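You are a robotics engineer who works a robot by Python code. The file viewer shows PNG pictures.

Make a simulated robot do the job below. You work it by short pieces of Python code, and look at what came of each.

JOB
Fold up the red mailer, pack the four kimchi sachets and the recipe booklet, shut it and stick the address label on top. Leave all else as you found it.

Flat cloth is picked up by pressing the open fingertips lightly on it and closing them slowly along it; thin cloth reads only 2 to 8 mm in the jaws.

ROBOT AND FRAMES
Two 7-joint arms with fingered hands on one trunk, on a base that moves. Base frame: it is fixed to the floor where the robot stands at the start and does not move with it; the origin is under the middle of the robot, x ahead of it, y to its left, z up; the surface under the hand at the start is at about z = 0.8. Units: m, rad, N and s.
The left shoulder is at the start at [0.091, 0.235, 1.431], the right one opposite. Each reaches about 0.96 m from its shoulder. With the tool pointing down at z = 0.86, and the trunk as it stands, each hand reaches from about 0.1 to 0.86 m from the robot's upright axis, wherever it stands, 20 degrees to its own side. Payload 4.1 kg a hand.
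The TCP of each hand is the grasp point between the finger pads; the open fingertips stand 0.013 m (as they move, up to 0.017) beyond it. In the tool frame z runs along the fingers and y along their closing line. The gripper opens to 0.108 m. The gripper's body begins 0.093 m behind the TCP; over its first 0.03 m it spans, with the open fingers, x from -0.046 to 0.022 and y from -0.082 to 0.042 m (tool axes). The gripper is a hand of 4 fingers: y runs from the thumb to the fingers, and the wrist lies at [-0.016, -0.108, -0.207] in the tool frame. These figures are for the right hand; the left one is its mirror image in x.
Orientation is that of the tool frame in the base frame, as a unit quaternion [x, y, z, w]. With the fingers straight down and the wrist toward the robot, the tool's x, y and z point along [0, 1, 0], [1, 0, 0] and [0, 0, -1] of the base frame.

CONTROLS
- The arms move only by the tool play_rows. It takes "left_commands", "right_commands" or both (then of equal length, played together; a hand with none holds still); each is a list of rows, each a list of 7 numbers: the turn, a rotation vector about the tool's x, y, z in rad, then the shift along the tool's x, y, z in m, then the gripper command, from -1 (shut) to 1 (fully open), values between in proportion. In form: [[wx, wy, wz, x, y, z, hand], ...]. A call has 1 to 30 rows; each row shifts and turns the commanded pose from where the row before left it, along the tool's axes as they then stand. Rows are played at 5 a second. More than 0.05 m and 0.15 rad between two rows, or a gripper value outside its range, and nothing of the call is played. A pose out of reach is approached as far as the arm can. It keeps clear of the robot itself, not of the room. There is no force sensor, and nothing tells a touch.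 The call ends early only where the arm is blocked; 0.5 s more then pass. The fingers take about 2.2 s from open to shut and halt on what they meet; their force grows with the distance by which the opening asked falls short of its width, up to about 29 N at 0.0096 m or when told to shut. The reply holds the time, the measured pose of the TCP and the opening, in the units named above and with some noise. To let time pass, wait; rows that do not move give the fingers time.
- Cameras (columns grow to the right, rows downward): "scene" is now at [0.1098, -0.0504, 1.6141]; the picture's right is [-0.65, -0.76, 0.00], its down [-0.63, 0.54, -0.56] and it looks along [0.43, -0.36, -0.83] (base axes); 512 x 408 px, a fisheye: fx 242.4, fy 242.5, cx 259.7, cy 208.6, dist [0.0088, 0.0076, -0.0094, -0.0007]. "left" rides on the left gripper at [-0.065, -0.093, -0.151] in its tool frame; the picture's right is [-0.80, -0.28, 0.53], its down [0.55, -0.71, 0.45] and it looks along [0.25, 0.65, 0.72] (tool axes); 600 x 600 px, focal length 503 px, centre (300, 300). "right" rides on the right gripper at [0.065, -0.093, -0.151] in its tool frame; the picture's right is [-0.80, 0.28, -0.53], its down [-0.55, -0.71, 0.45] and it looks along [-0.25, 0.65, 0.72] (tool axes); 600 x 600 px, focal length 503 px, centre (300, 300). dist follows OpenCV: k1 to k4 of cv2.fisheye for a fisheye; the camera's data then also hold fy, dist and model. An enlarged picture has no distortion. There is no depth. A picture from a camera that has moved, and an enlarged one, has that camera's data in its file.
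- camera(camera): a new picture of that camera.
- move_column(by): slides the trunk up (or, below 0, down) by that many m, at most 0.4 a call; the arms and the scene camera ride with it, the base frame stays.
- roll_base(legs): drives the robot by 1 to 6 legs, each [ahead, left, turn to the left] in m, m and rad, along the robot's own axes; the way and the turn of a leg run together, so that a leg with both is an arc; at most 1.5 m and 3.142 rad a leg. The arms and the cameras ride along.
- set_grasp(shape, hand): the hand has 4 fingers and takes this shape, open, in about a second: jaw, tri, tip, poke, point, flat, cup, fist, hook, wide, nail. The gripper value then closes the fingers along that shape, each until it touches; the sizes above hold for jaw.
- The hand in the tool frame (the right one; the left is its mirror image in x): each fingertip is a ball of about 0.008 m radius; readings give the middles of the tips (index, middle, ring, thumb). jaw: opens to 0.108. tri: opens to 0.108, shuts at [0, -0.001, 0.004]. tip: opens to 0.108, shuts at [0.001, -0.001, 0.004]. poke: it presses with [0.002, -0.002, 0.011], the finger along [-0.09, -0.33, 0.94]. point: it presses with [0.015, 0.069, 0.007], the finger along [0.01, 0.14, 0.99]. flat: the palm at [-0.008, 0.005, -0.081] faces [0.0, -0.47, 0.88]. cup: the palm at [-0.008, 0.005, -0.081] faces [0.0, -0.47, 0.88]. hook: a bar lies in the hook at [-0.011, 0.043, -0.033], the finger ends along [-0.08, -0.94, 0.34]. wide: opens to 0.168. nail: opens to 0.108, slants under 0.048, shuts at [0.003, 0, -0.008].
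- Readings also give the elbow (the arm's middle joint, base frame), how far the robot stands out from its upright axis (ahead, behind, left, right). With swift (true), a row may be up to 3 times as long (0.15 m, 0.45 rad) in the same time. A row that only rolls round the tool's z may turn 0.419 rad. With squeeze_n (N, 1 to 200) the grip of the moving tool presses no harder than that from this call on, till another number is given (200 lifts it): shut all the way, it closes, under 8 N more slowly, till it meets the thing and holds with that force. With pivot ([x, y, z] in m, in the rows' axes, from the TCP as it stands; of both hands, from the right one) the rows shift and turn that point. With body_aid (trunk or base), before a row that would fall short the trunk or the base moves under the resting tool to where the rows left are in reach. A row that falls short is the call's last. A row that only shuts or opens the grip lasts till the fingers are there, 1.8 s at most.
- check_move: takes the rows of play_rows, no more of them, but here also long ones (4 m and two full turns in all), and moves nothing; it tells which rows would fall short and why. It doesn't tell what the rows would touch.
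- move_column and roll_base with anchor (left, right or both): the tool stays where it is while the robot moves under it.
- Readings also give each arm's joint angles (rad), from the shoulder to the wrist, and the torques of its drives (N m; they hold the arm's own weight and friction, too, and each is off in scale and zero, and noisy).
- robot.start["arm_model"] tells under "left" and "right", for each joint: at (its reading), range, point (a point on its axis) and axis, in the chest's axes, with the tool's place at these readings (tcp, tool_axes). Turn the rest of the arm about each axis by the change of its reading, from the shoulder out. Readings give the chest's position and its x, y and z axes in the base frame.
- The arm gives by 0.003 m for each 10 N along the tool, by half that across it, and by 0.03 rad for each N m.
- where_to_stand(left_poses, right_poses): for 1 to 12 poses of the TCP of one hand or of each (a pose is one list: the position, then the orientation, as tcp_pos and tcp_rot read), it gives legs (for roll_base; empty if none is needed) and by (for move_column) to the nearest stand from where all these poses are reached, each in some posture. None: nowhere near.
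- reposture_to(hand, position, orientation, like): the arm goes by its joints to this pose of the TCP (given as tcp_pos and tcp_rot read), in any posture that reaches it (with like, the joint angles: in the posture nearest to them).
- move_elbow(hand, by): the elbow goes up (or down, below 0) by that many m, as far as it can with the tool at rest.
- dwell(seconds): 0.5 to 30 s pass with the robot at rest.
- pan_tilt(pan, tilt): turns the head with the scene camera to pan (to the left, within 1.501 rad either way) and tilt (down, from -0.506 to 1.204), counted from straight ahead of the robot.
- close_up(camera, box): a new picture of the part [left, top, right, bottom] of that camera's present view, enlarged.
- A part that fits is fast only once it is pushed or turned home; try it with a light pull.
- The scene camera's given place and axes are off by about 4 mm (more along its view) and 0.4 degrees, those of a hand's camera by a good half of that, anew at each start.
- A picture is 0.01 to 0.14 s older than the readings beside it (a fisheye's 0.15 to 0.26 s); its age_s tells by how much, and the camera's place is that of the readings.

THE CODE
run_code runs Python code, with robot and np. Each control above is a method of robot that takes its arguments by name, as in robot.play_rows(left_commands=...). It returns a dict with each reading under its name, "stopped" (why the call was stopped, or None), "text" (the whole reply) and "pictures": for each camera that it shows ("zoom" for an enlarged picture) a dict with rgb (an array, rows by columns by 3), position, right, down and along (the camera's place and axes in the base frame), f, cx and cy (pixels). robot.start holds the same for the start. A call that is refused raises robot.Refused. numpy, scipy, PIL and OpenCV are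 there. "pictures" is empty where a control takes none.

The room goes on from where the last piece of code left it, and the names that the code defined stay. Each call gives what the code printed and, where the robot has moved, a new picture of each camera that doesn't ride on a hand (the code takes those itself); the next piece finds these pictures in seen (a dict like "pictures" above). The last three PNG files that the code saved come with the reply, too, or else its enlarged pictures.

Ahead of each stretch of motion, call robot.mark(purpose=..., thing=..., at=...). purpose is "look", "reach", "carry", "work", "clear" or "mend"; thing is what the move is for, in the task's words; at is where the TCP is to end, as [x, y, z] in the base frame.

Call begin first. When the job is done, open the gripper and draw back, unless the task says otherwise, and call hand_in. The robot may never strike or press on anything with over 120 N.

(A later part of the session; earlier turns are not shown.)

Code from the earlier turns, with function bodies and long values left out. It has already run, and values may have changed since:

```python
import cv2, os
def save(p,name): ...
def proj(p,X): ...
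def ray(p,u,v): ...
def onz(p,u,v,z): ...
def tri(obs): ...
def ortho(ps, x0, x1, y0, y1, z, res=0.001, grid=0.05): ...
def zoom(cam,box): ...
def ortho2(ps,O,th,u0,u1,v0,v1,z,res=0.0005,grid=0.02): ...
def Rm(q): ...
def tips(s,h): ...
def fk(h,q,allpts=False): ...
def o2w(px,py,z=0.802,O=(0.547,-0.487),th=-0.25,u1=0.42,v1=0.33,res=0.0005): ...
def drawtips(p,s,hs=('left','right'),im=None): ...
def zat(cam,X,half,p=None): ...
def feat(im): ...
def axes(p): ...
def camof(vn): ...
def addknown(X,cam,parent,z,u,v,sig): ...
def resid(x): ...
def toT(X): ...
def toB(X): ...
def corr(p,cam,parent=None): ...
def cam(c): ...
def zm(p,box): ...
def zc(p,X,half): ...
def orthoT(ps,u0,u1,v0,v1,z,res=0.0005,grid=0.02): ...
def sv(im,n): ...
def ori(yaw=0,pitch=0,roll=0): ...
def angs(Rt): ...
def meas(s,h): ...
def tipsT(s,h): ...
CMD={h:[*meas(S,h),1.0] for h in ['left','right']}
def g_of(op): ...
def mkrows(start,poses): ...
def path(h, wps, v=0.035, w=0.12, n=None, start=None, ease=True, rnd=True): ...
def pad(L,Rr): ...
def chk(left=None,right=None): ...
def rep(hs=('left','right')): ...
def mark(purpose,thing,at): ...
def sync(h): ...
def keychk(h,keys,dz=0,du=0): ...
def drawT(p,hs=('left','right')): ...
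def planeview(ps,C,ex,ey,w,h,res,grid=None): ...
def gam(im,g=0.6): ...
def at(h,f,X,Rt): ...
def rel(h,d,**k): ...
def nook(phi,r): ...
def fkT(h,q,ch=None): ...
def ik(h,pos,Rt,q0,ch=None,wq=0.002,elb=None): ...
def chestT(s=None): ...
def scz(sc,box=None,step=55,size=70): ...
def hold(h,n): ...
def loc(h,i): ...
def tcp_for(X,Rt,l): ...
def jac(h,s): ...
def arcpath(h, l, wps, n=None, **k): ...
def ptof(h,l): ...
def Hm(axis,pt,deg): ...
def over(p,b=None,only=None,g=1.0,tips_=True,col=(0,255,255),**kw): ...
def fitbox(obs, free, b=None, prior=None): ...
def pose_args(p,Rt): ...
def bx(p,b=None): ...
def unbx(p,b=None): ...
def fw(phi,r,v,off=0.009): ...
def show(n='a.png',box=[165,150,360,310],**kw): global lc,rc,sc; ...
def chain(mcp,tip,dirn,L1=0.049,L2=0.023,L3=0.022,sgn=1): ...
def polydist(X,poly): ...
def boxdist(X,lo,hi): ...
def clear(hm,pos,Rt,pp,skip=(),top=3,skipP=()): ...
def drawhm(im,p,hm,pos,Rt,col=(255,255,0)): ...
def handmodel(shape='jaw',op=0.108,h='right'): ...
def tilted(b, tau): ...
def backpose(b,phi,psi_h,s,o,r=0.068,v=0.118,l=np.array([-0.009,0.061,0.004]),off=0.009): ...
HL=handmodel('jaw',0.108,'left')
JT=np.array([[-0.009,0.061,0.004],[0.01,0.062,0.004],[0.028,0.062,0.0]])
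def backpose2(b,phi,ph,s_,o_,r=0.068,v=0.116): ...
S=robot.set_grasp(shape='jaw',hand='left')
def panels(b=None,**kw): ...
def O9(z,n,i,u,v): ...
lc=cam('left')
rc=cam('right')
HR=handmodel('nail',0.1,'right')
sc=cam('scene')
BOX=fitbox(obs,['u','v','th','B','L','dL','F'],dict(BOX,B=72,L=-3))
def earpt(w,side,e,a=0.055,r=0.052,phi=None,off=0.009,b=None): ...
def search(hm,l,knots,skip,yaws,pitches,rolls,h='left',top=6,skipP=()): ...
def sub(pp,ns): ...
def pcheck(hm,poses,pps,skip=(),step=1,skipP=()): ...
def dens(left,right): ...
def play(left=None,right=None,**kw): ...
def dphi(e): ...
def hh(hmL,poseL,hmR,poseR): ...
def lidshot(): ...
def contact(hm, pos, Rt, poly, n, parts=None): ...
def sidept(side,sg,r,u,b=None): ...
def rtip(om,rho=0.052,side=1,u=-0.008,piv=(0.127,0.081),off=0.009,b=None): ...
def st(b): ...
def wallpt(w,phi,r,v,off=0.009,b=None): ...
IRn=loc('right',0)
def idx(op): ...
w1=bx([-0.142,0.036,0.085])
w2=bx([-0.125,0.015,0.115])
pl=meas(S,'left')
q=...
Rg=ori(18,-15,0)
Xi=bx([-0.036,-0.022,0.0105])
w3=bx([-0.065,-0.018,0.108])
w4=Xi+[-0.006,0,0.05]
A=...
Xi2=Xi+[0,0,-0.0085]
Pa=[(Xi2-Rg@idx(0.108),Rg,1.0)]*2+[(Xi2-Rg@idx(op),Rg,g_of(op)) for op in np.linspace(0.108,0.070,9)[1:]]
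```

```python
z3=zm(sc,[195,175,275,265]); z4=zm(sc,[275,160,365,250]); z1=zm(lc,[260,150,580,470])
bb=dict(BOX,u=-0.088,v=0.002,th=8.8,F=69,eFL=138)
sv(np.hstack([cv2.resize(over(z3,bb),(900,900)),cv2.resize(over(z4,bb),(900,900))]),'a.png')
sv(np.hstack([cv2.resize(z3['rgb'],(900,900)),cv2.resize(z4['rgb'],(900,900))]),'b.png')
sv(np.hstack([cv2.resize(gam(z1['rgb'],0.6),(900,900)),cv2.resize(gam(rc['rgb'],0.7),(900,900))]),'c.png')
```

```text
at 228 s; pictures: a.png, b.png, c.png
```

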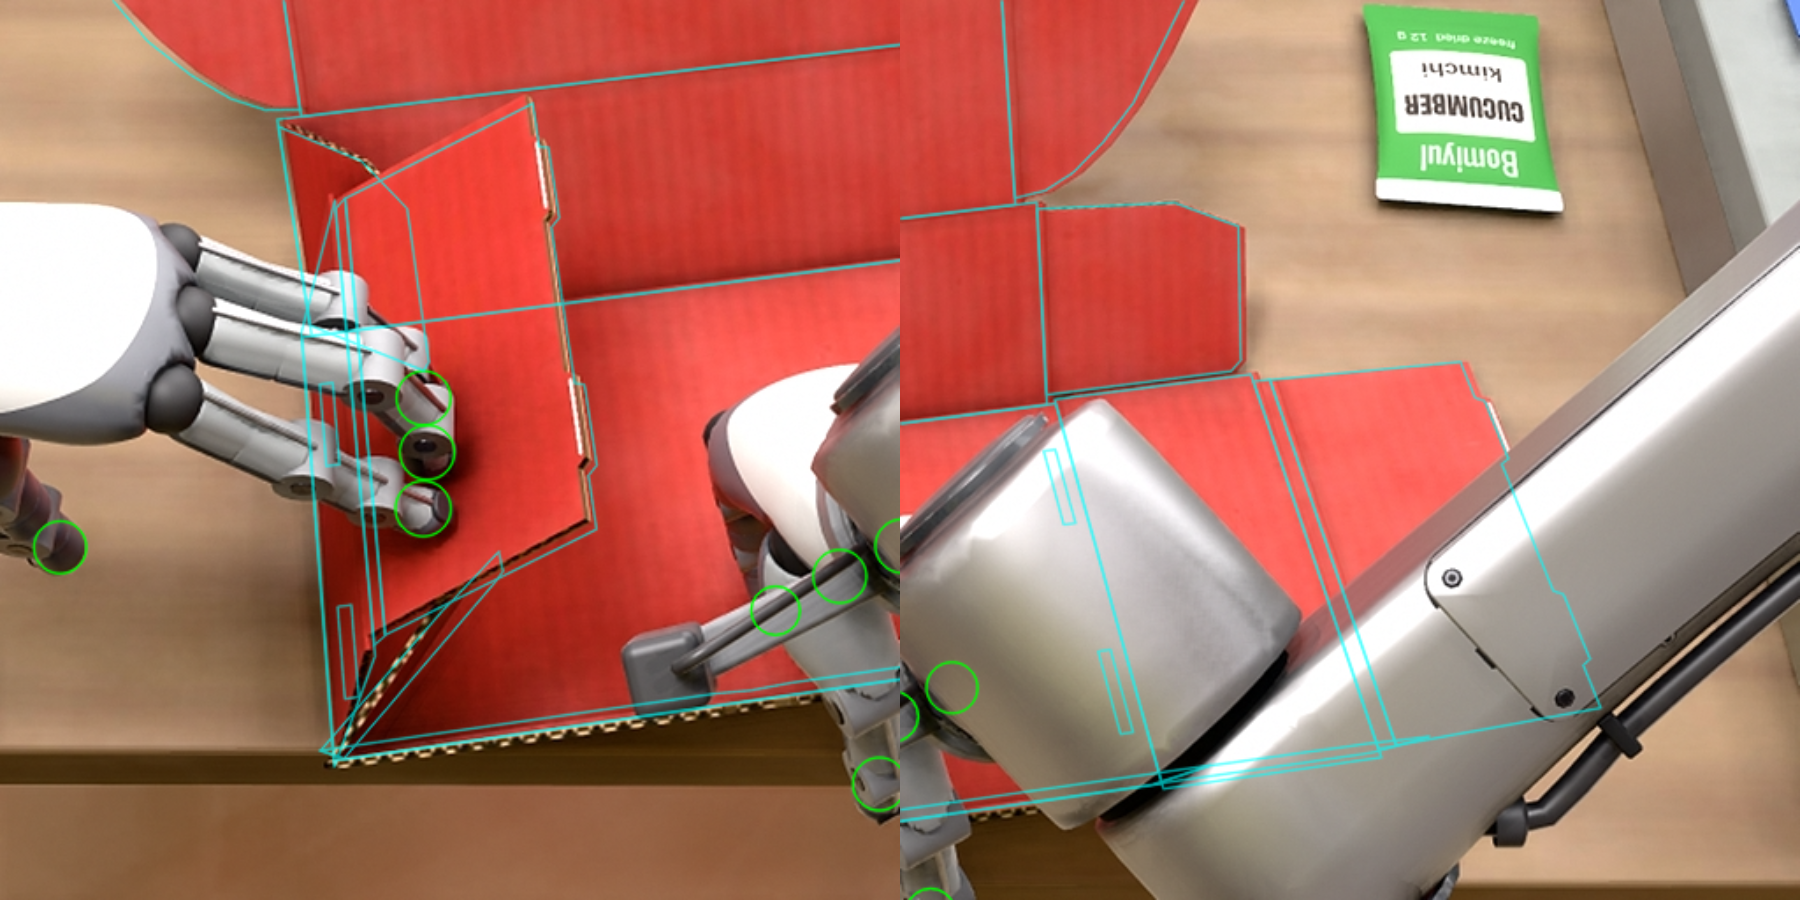

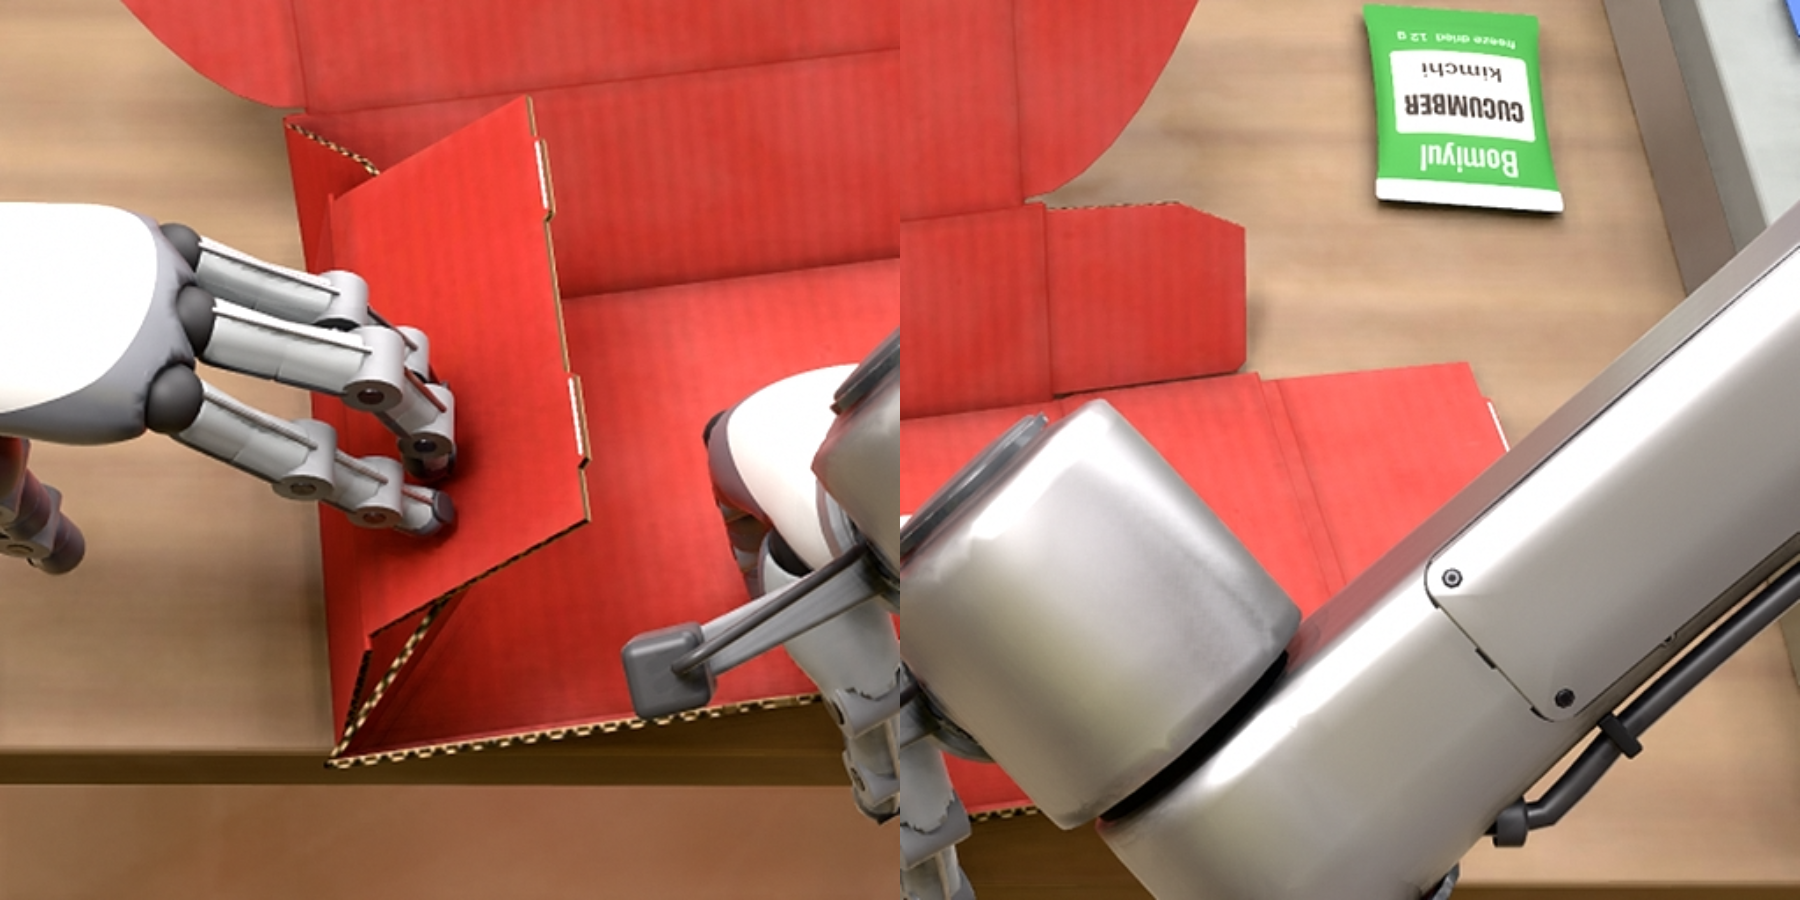

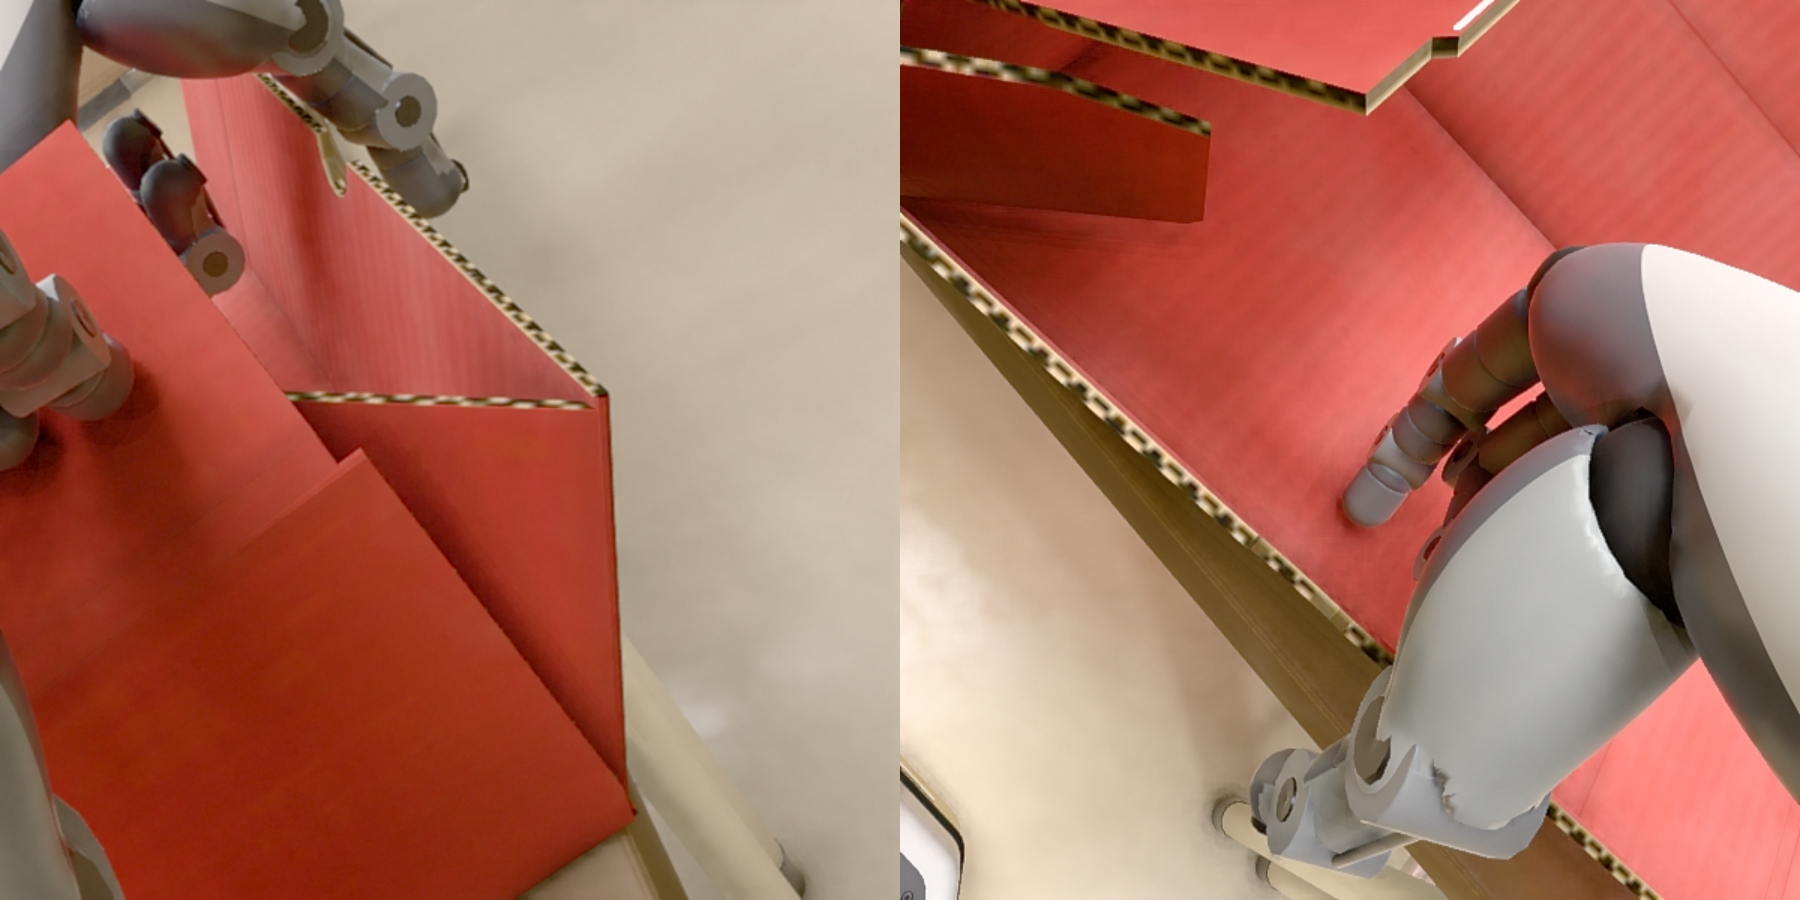

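```python
k3=512/900; k1=600/900
obs=[(z3,'bL',1,588*k3,519*k3),(z3,'bL',10,530*k3,96*k3),(z3,'sL',1,368*k3,650*k3),(z3,'F',1,327*k3,766*k3),(z3,'B',1,284*k3,118*k3),(z3,'eBL',4,360*k3,153*k3),
 (z4,'sR',2,356*k3,372*k3),(z4,'bR',10,567*k3,362*k3),(z4,'eBR',3,345*k3,228*k3),(z4,'B',2,145*k3,202*k3),
 (z1,'sL',0,635*k1,815*k1),(z1,'sL',1,359*k1,448*k1),(z1,'F',1,606*k1,395*k1),(z1,'bL',1,70*k1,120*k1),(rc,'bL',1,467*k1,105*k1),(rc,'eFL',3,310*k1,130*k1),(rc,'eFL',2,304*k1,218*k1)]
b2=fitbox(obs,['u','v','th','sL','bL','eFL','eBL','F','B'],dict(bb,aL=20,bL=20))
BOX.update(b2)
print([(unbx(t)*1000).round(1) for t in tipsT(S,'left')],[(unbx(t)*1000).round(1) for t in tipsT(S,'right')])
```

```text
{'u': -0.0864, 'v': 0.0, 'th': 8.5, 'sL': 104.4, 'bL': 20.8, 'eFL': 139.0, 'eBL': 119.3, 'F': 64.9, 'B': 52.1} res mm [0.6 0.6 1.6 0.8 1.7 1.1 0.8 0.3 1.3 1.  1.1 0.6 1.9 0.9 1.5 3.6 1.8]
[array([-54.6,  89.8, 105.1]), array([-36.3,  87. , 105.6]), array([-20.1,  86.3, 109.6]), array([-28.8, 202.4,  64.3])] [array([-56. , -15.8,  10. ]), array([-77.3, -29.8,  71.7]), array([-74.9, -48.6,  81.3]), array([-127.4,  -35.1,   29.6])]
at 228 s; pictures: none, as the robot has not moved
```

```python
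Rl=ori(-82,20,0)
wps=[(rtip(42,0.04,u=-0.03,piv=(0.118,0.081)),ori(-85,20,0),1.0),(rtip(22,0.054,u=-0.02,piv=(0.131,0.082)),Rl,1.0)]
Pa=arcpath('left',JT[1],wps,n=7)
mark('mend','mailer left side wall',Pa[-1][0])
play(left=Pa); rep(['right'])
show('a.png',F=70,sL=89,aL=12,bL=12,eFL=95,eBL=92)
sv(zm(sc,[195,175,285,265])['rgb'],'b.png')
```

```text
left tcp [-142.1  173.1  117.3] err [-0.1  0.5 -0.7] ang [-82.1  20.    0.2] rerr 0.004 open 0.1046 jaw
   tips [[-142.0, 114.3, 133.9], [-124.2, 116.4, 134.3], [-107.7, 118.8, 138.5], [-142.8, 230.1, 94.0]]
   q [0.356, 1.098, -0.805, 1.847, -1.138, 0.726, 1.852] elbow [-0.39  0.57  0.33]
   tau [14.34, 11.84, 9.31, 4.0, 1.09, -0.18, -0.03]
t 229.6 chest [-0.59   0.006  0.494]
right tcp [-170.5  -34.3   22.4] err [-1.8  2.7  6.1] ang [ 18.5 -13.6   0.4] rerr 0.028 open 0.0708 nail
   tips [[-131.4, -20.5, 9.3], [-160.5, -40.5, 73.1], [-155.4, -58.8, 82.6], [-208.8, -52.8, 30.3]]
   q [1.307, 0.613, -2.114, 2.185, 0.365, -1.114, 2.023] elbow [-0.15 -0.35  0.43]
   tau [13.75, 5.31, 1.47, -0.13, 0.28, -0.29, 0.01]
t 229.6 chest [-0.59   0.006  0.494]
at 230 s; pictures: scene, a.png, b.png
```

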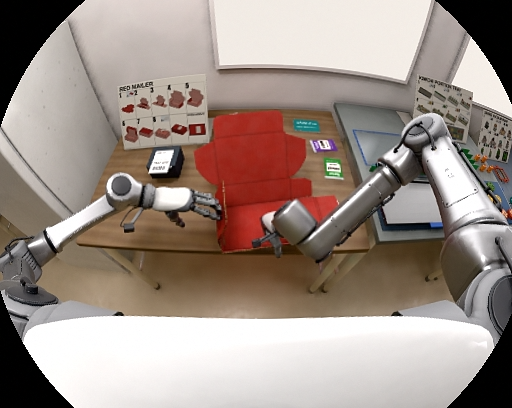

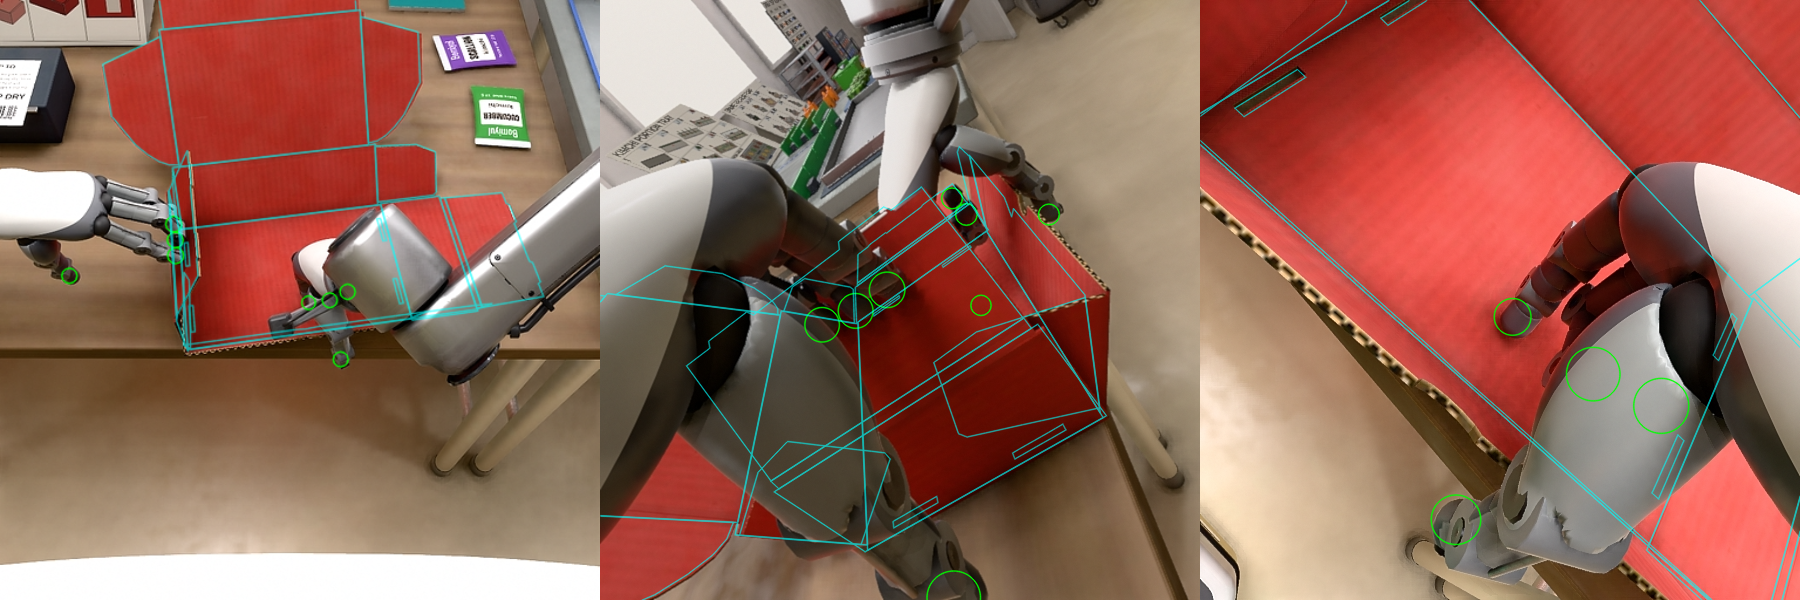

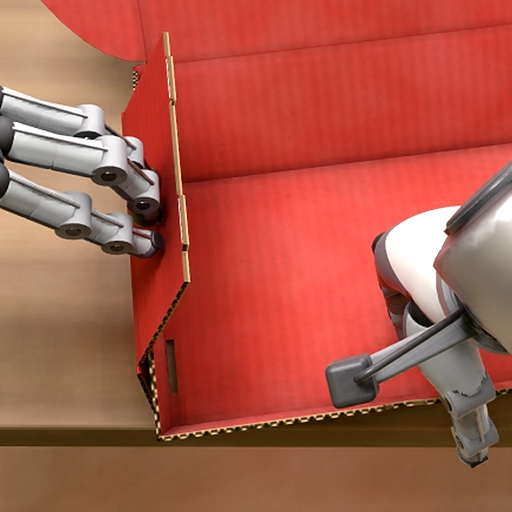

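```python
BOX.update(sL=87,aL=13,bL=13,eFL=88,eBL=86,F=66)
Xi3=ptof('right',idx(0.070))
Pa=[]
for t in np.linspace(0,1,7)[1:]:
    op=0.070+t*(0.051-0.070); Rt=ori(18,-15-7*t,0); Pa.append((Xi3-Rt@idx(op),Rt,g_of(op)))
mark('work','mailer front wall',Pa[-1][0])
play(right=Pa+[Pa[-1]])
show('a.png',F=86)
print([(unbx(t)*1000).round(1) for t in tipsT(S,'right')])
sv(zm(sc,[195,175,285,265])['rgb'],'b.png')
```

```text
right tcp [-158.1  -33.2   19.8] err [0.2 0.7 2.4] ang [ 18.3 -21.9   0.2] rerr 0.006 open 0.0514 nail
   tips [[-126.9, -22.9, 12.9], [-141.2, -36.9, 68.9], [-134.9, -54.8, 78.5], [-185.4, -44.4, 39.6]]
   q [1.375, 0.585, -2.094, 2.117, 0.62, -0.993, 1.913] elbow [-0.14 -0.33  0.45]
   tau [18.65, 5.37, 5.96, 2.91, -1.08, -0.15, 0.07]
t 231.5 chest [-0.588  0.007  0.493]
[array([-43.4, -16.7,  12.9]), array([-59.7, -28.5,  68.9]), array([-56.1, -47. ,  78.5]), array([-104.5,  -29.3,   39.6])]
at 231 s; pictures: scene, a.png, b.png
```

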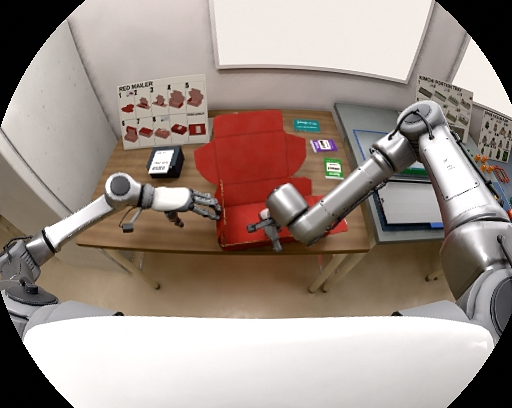

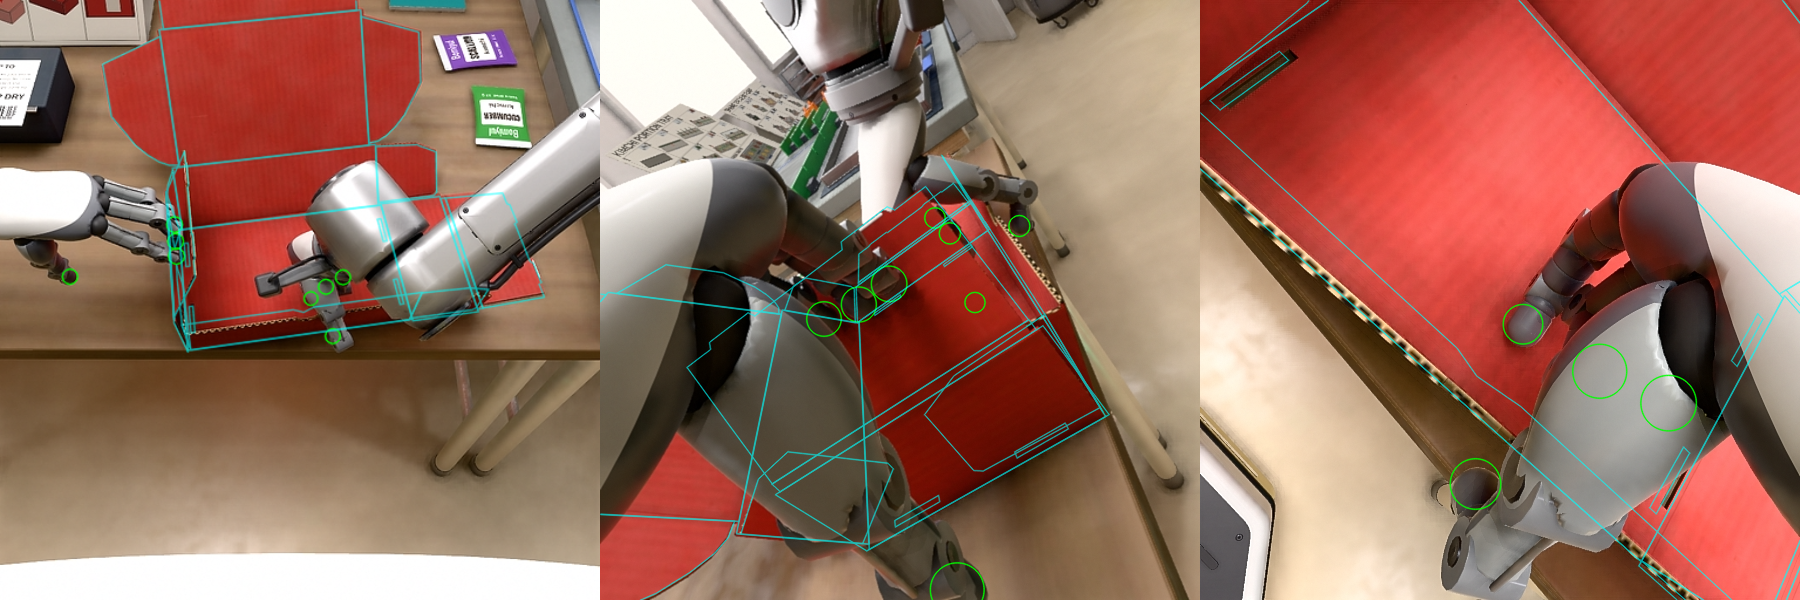

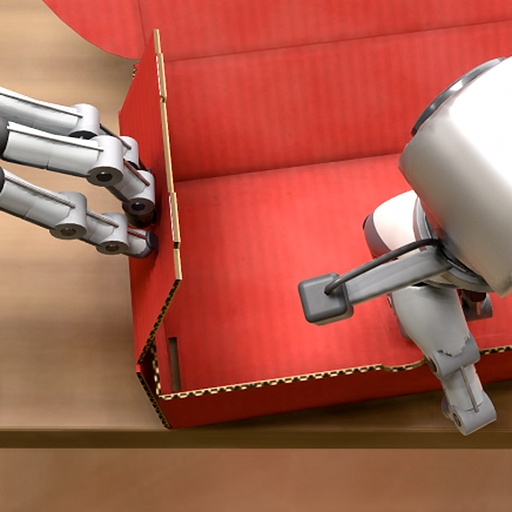

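```python
z3=zm(sc,[195,175,285,265]); z1=zm(lc,[260,150,580,470])
obs=[(z3,'bL',1,179,277),(z3,'bL',10,157,30),(z3,'sL',1,136,372),(z3,'F',1,160,397),(z3,'sL',0,166,428),(z3,'F',3,400,372),(lc,'sL',0,505,415),(lc,'F',1,461,305),(lc,'sL',1,445,327),(rc,'slotLf',0,97,57)]
b2=fitbox(obs[:9],['u','v','th','sL','bL','F'],dict(BOX,F=80))
sv(np.hstack([cv2.resize(over(z3,b2),(900,900)),cv2.resize(over(z1,b2,g=0.6),(900,900))]),'a.png')
print([(unbx(t,b2)*1000).round(1) for t in tipsT(S,'right')],S['right_fingertips'])
```

```text
{'u': -0.0845, 'v': -0.0013, 'th': 8.3, 'sL': 85.7, 'bL': 14.4, 'F': 77.5} res mm [1.9 0.7 0.2 1.8 1.3 1.4 0.2 1.4 2.6]
[array([-45.1, -15.2,  12.9]), array([-61.3, -27.1,  68.9]), array([-57.6, -45.7,  78.5]), array([-106.1,  -28.1,   39.6])] [[0.0, 0.0331, -0.0059], [-0.0087, -0.0046, -0.0511], [-0.0276, -0.0078, -0.0602], [-0.002, -0.0347, -0.0074]]
at 231 s; pictures: a.png
```

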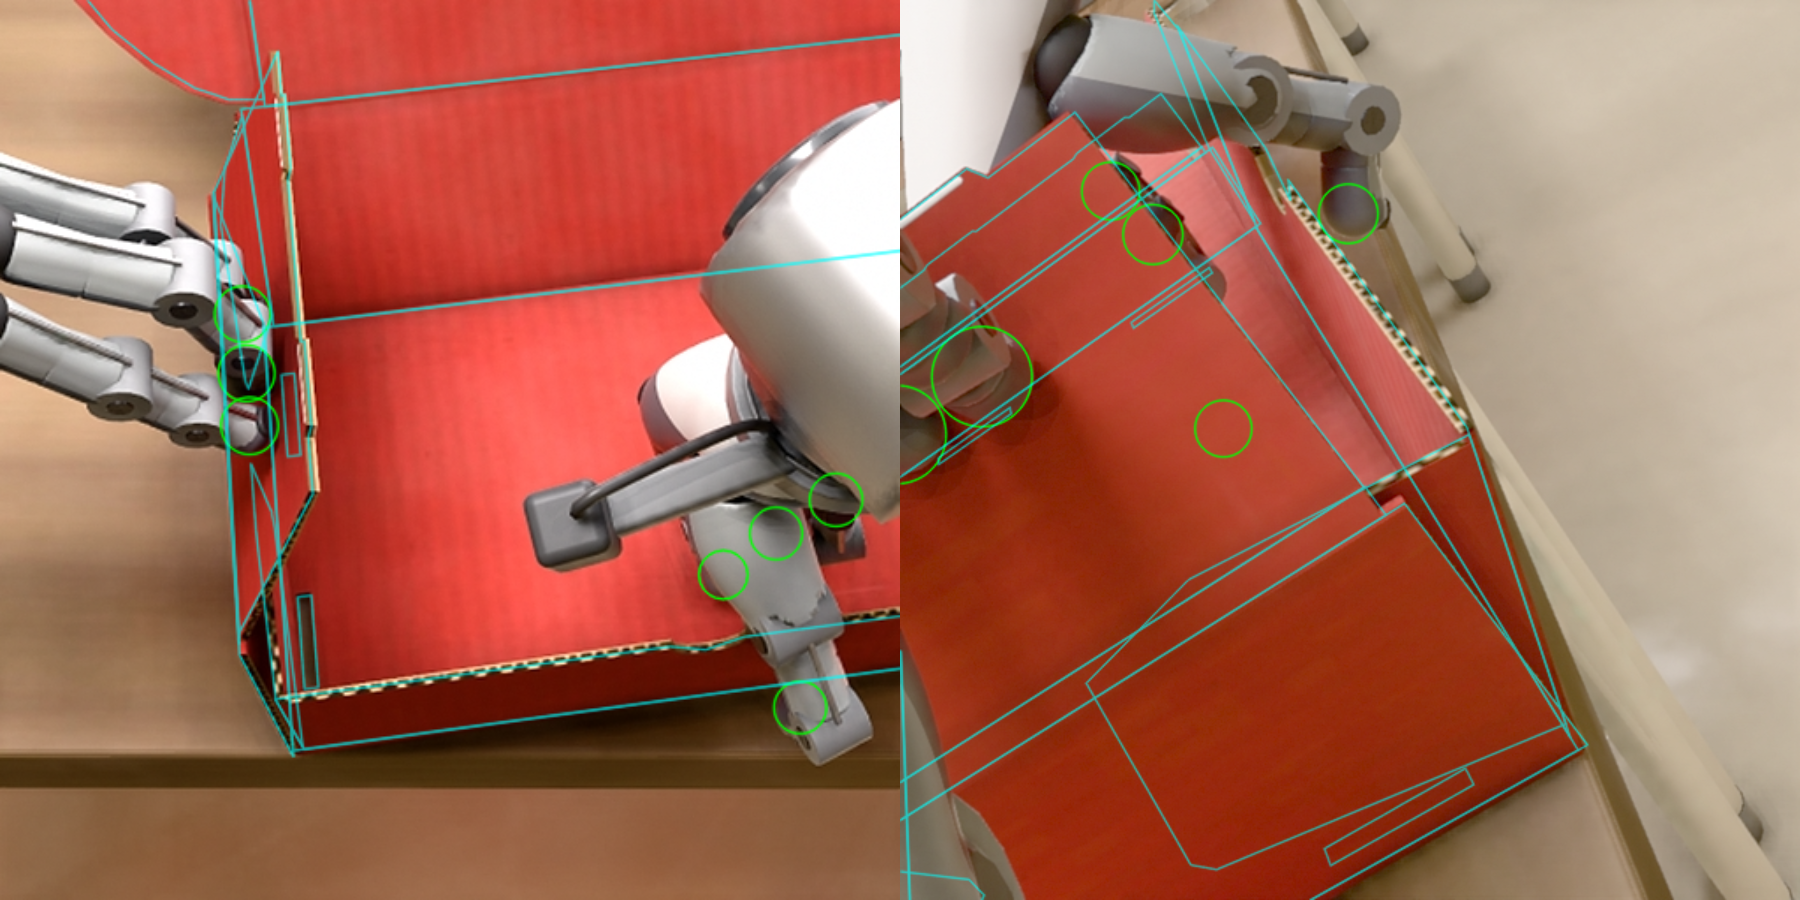

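```python
BOX.update(b2); BOX['bL']=BOX['aL']=13.7
Rt=CMD['right'][1]; l0=np.array([0,0.0331,-0.0059]); l1=np.array([0,0.0255,-0.0075])
X0=ptof('right',l0)+[0,0,-0.004]
Pa=[(X0-Rt@l0,Rt,g_of(0.051))]+[(X0-Rt@(l0+t*(l1-l0)),Rt,g_of(0.051-0.0155*t)) for t in (0.25,0.5,0.75,1)]
play(right=Pa+[Pa[-1]])
show('a.png',F=88)
print([(unbx(t)*1000).round(1) for t in tipsT(S,'right')])
sv(zm(sc,[195,175,285,265])['rgb'],'b.png')
```

```text
right tcp [-151.6  -30.5   17.6] err [0.6 1.4 8.5] ang [ 18.4 -21.9   0.4] rerr 0.010 open 0.0445 nail
   tips [[-124.4, -21.5, 14.4], [-133.1, -34.1, 70.2], [-127.3, -50.3, 79.0], [-178.8, -41.9, 38.4]]
   q [1.374, 0.579, -2.087, 2.086, 0.635, -0.969, 1.89] elbow [-0.14 -0.33  0.45]
   tau [14.73, 3.99, 2.35, 0.02, -0.38, -0.02, 0.11]
t 233.2 chest [-0.59   0.005  0.494]
[array([-42.5, -14.3,  14.4]), array([-52.9, -25.5,  70.2]), array([-49.4, -42.3,  79. ]), array([-99.2, -26.6,  38.4])]
at 234 s; pictures: scene, a.png, b.png
```

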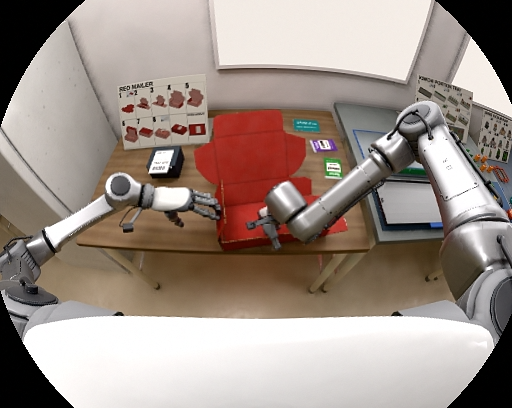

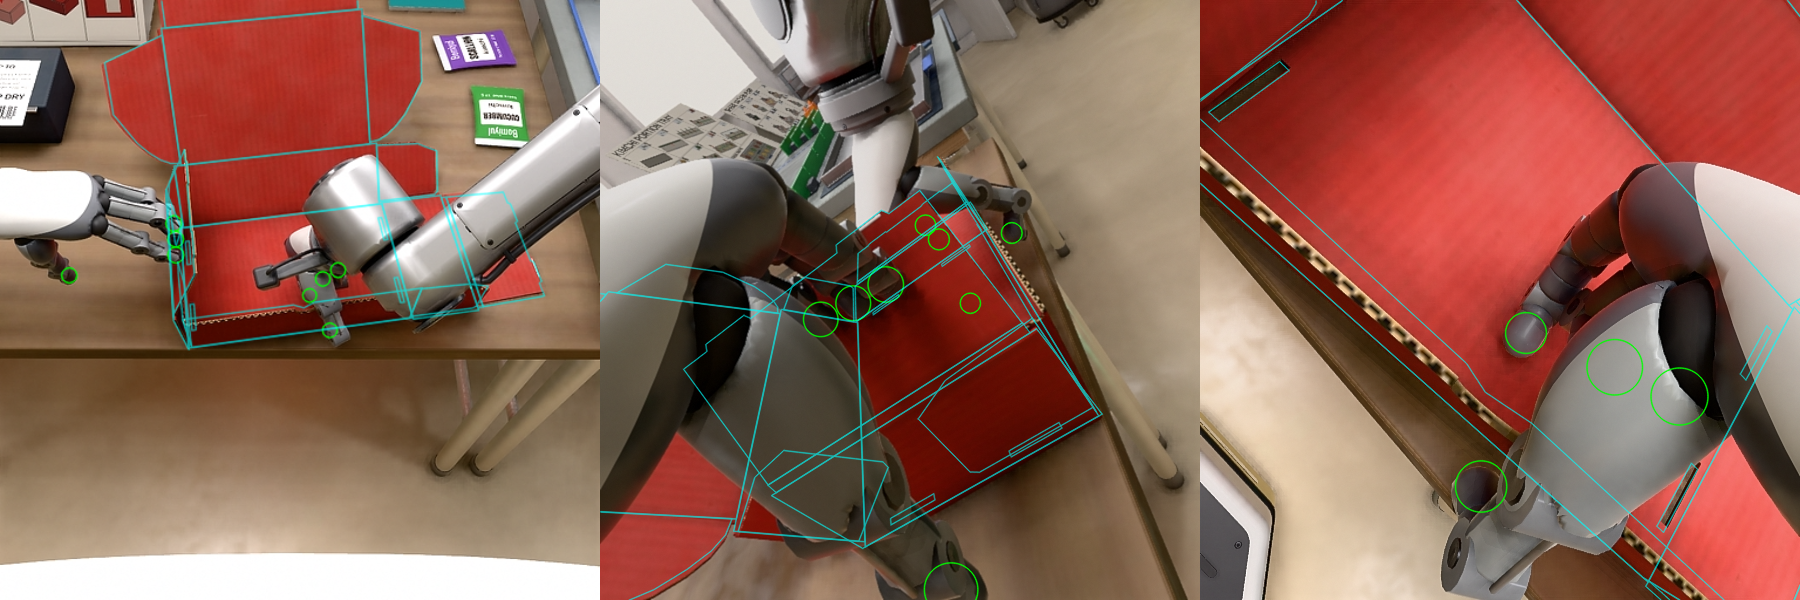

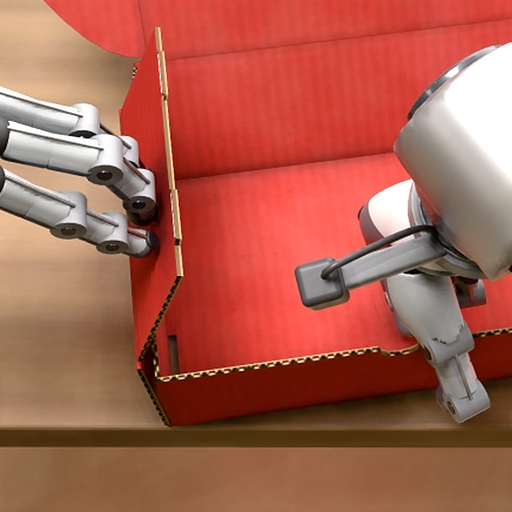

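```python
BOX.update(F=84)
wps=[(rtip(o,r_,u=-0.012,piv=(0.1265,0.082)),Rl,1.0) for o,r_ in ((25,0.064),(42,0.065),(60,0.063),(75,0.060))]
Pa=arcpath('left',JT[1],wps,n=11)
pr=meas(S,'right'); HRn=handmodel('nail',0.045,'right')
print([hh(HL,p,HRn,pr) for p in Pa], [clear(HRn,pr[0],pr[1],sub(panels(sL=90,aL=a,bL=a),['bL']),top=2)[-1] for a in (15,25,38)])
assert min(hh(HL,p,HRn,pr) for p in Pa)>12
mark('work','mailer left inner wall',Pa[-1][0])
play(left=Pa)
show('a.png',sL=92,aL=37,bL=37,eFL=92,eBL=118)
sv(zm(sc,[195,175,285,265])['rgb'],'b.png')
```

```text
[94, 92, 90, 87, 80, 73, 65, 58, 53, 50, 49] [(59.9, 'cam', 'bL'), (59.7, 'palm', 'bL'), (34.8, 'palm', 'bL')]
left tcp [-124.4  124.    89.8] err [ 0.3 -0.7  1. ] ang [-81.8  20.4   0.2] rerr 0.008 open 0.1049 jaw
   tips [[-124.1, 65.4, 106.9], [-105.7, 66.4, 108.1], [-89.9, 70.1, 111.5], [-125.3, 180.9, 66.1]]
   q [0.429, 0.97, -0.888, 1.766, -1.218, 0.677, 1.901] elbow [-0.37  0.54  0.29]
   tau [13.14, 9.39, 7.1, 4.5, 0.44, 0.35, -0.05]
t 237.2 chest [-0.59   0.005  0.494]
at 238 s; pictures: scene, a.png, b.png
```

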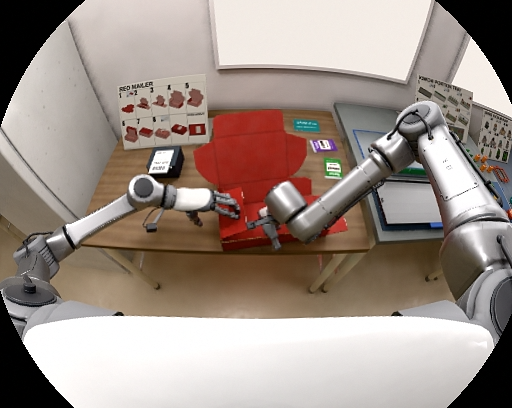

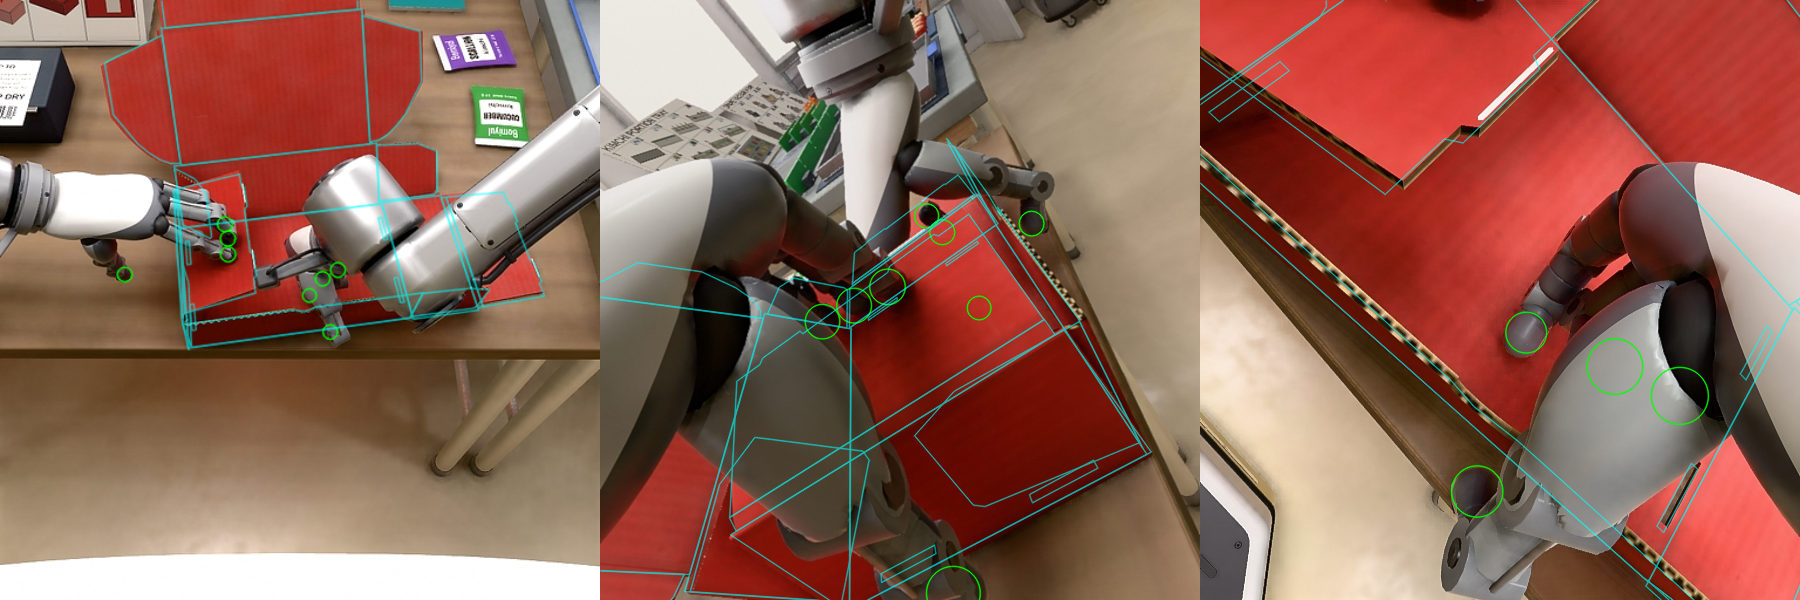

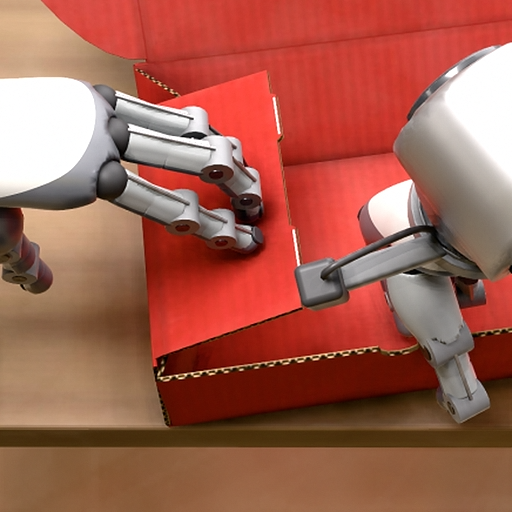

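```python
BOX.update(sL=93,aL=35,bL=35,eFL=92,eBL=117,F=83)
z3=zm(sc,[190,140,270,220]); z4=zm(sc,[250,105,330,200])
sv(np.hstack([cv2.resize(over(z3),(900,900)),cv2.resize(over(z4),(900,900))]),'a.png')
sv(np.hstack([cv2.resize(z3['rgb'],(900,900)),cv2.resize(z4['rgb'],(900,900))]),'b.png')
print(z3['rgb'].shape,z4['rgb'].shape)
```

```text
(512, 512, 3) (512, 512, 3)
at 240 s; pictures: a.png, b.png
```

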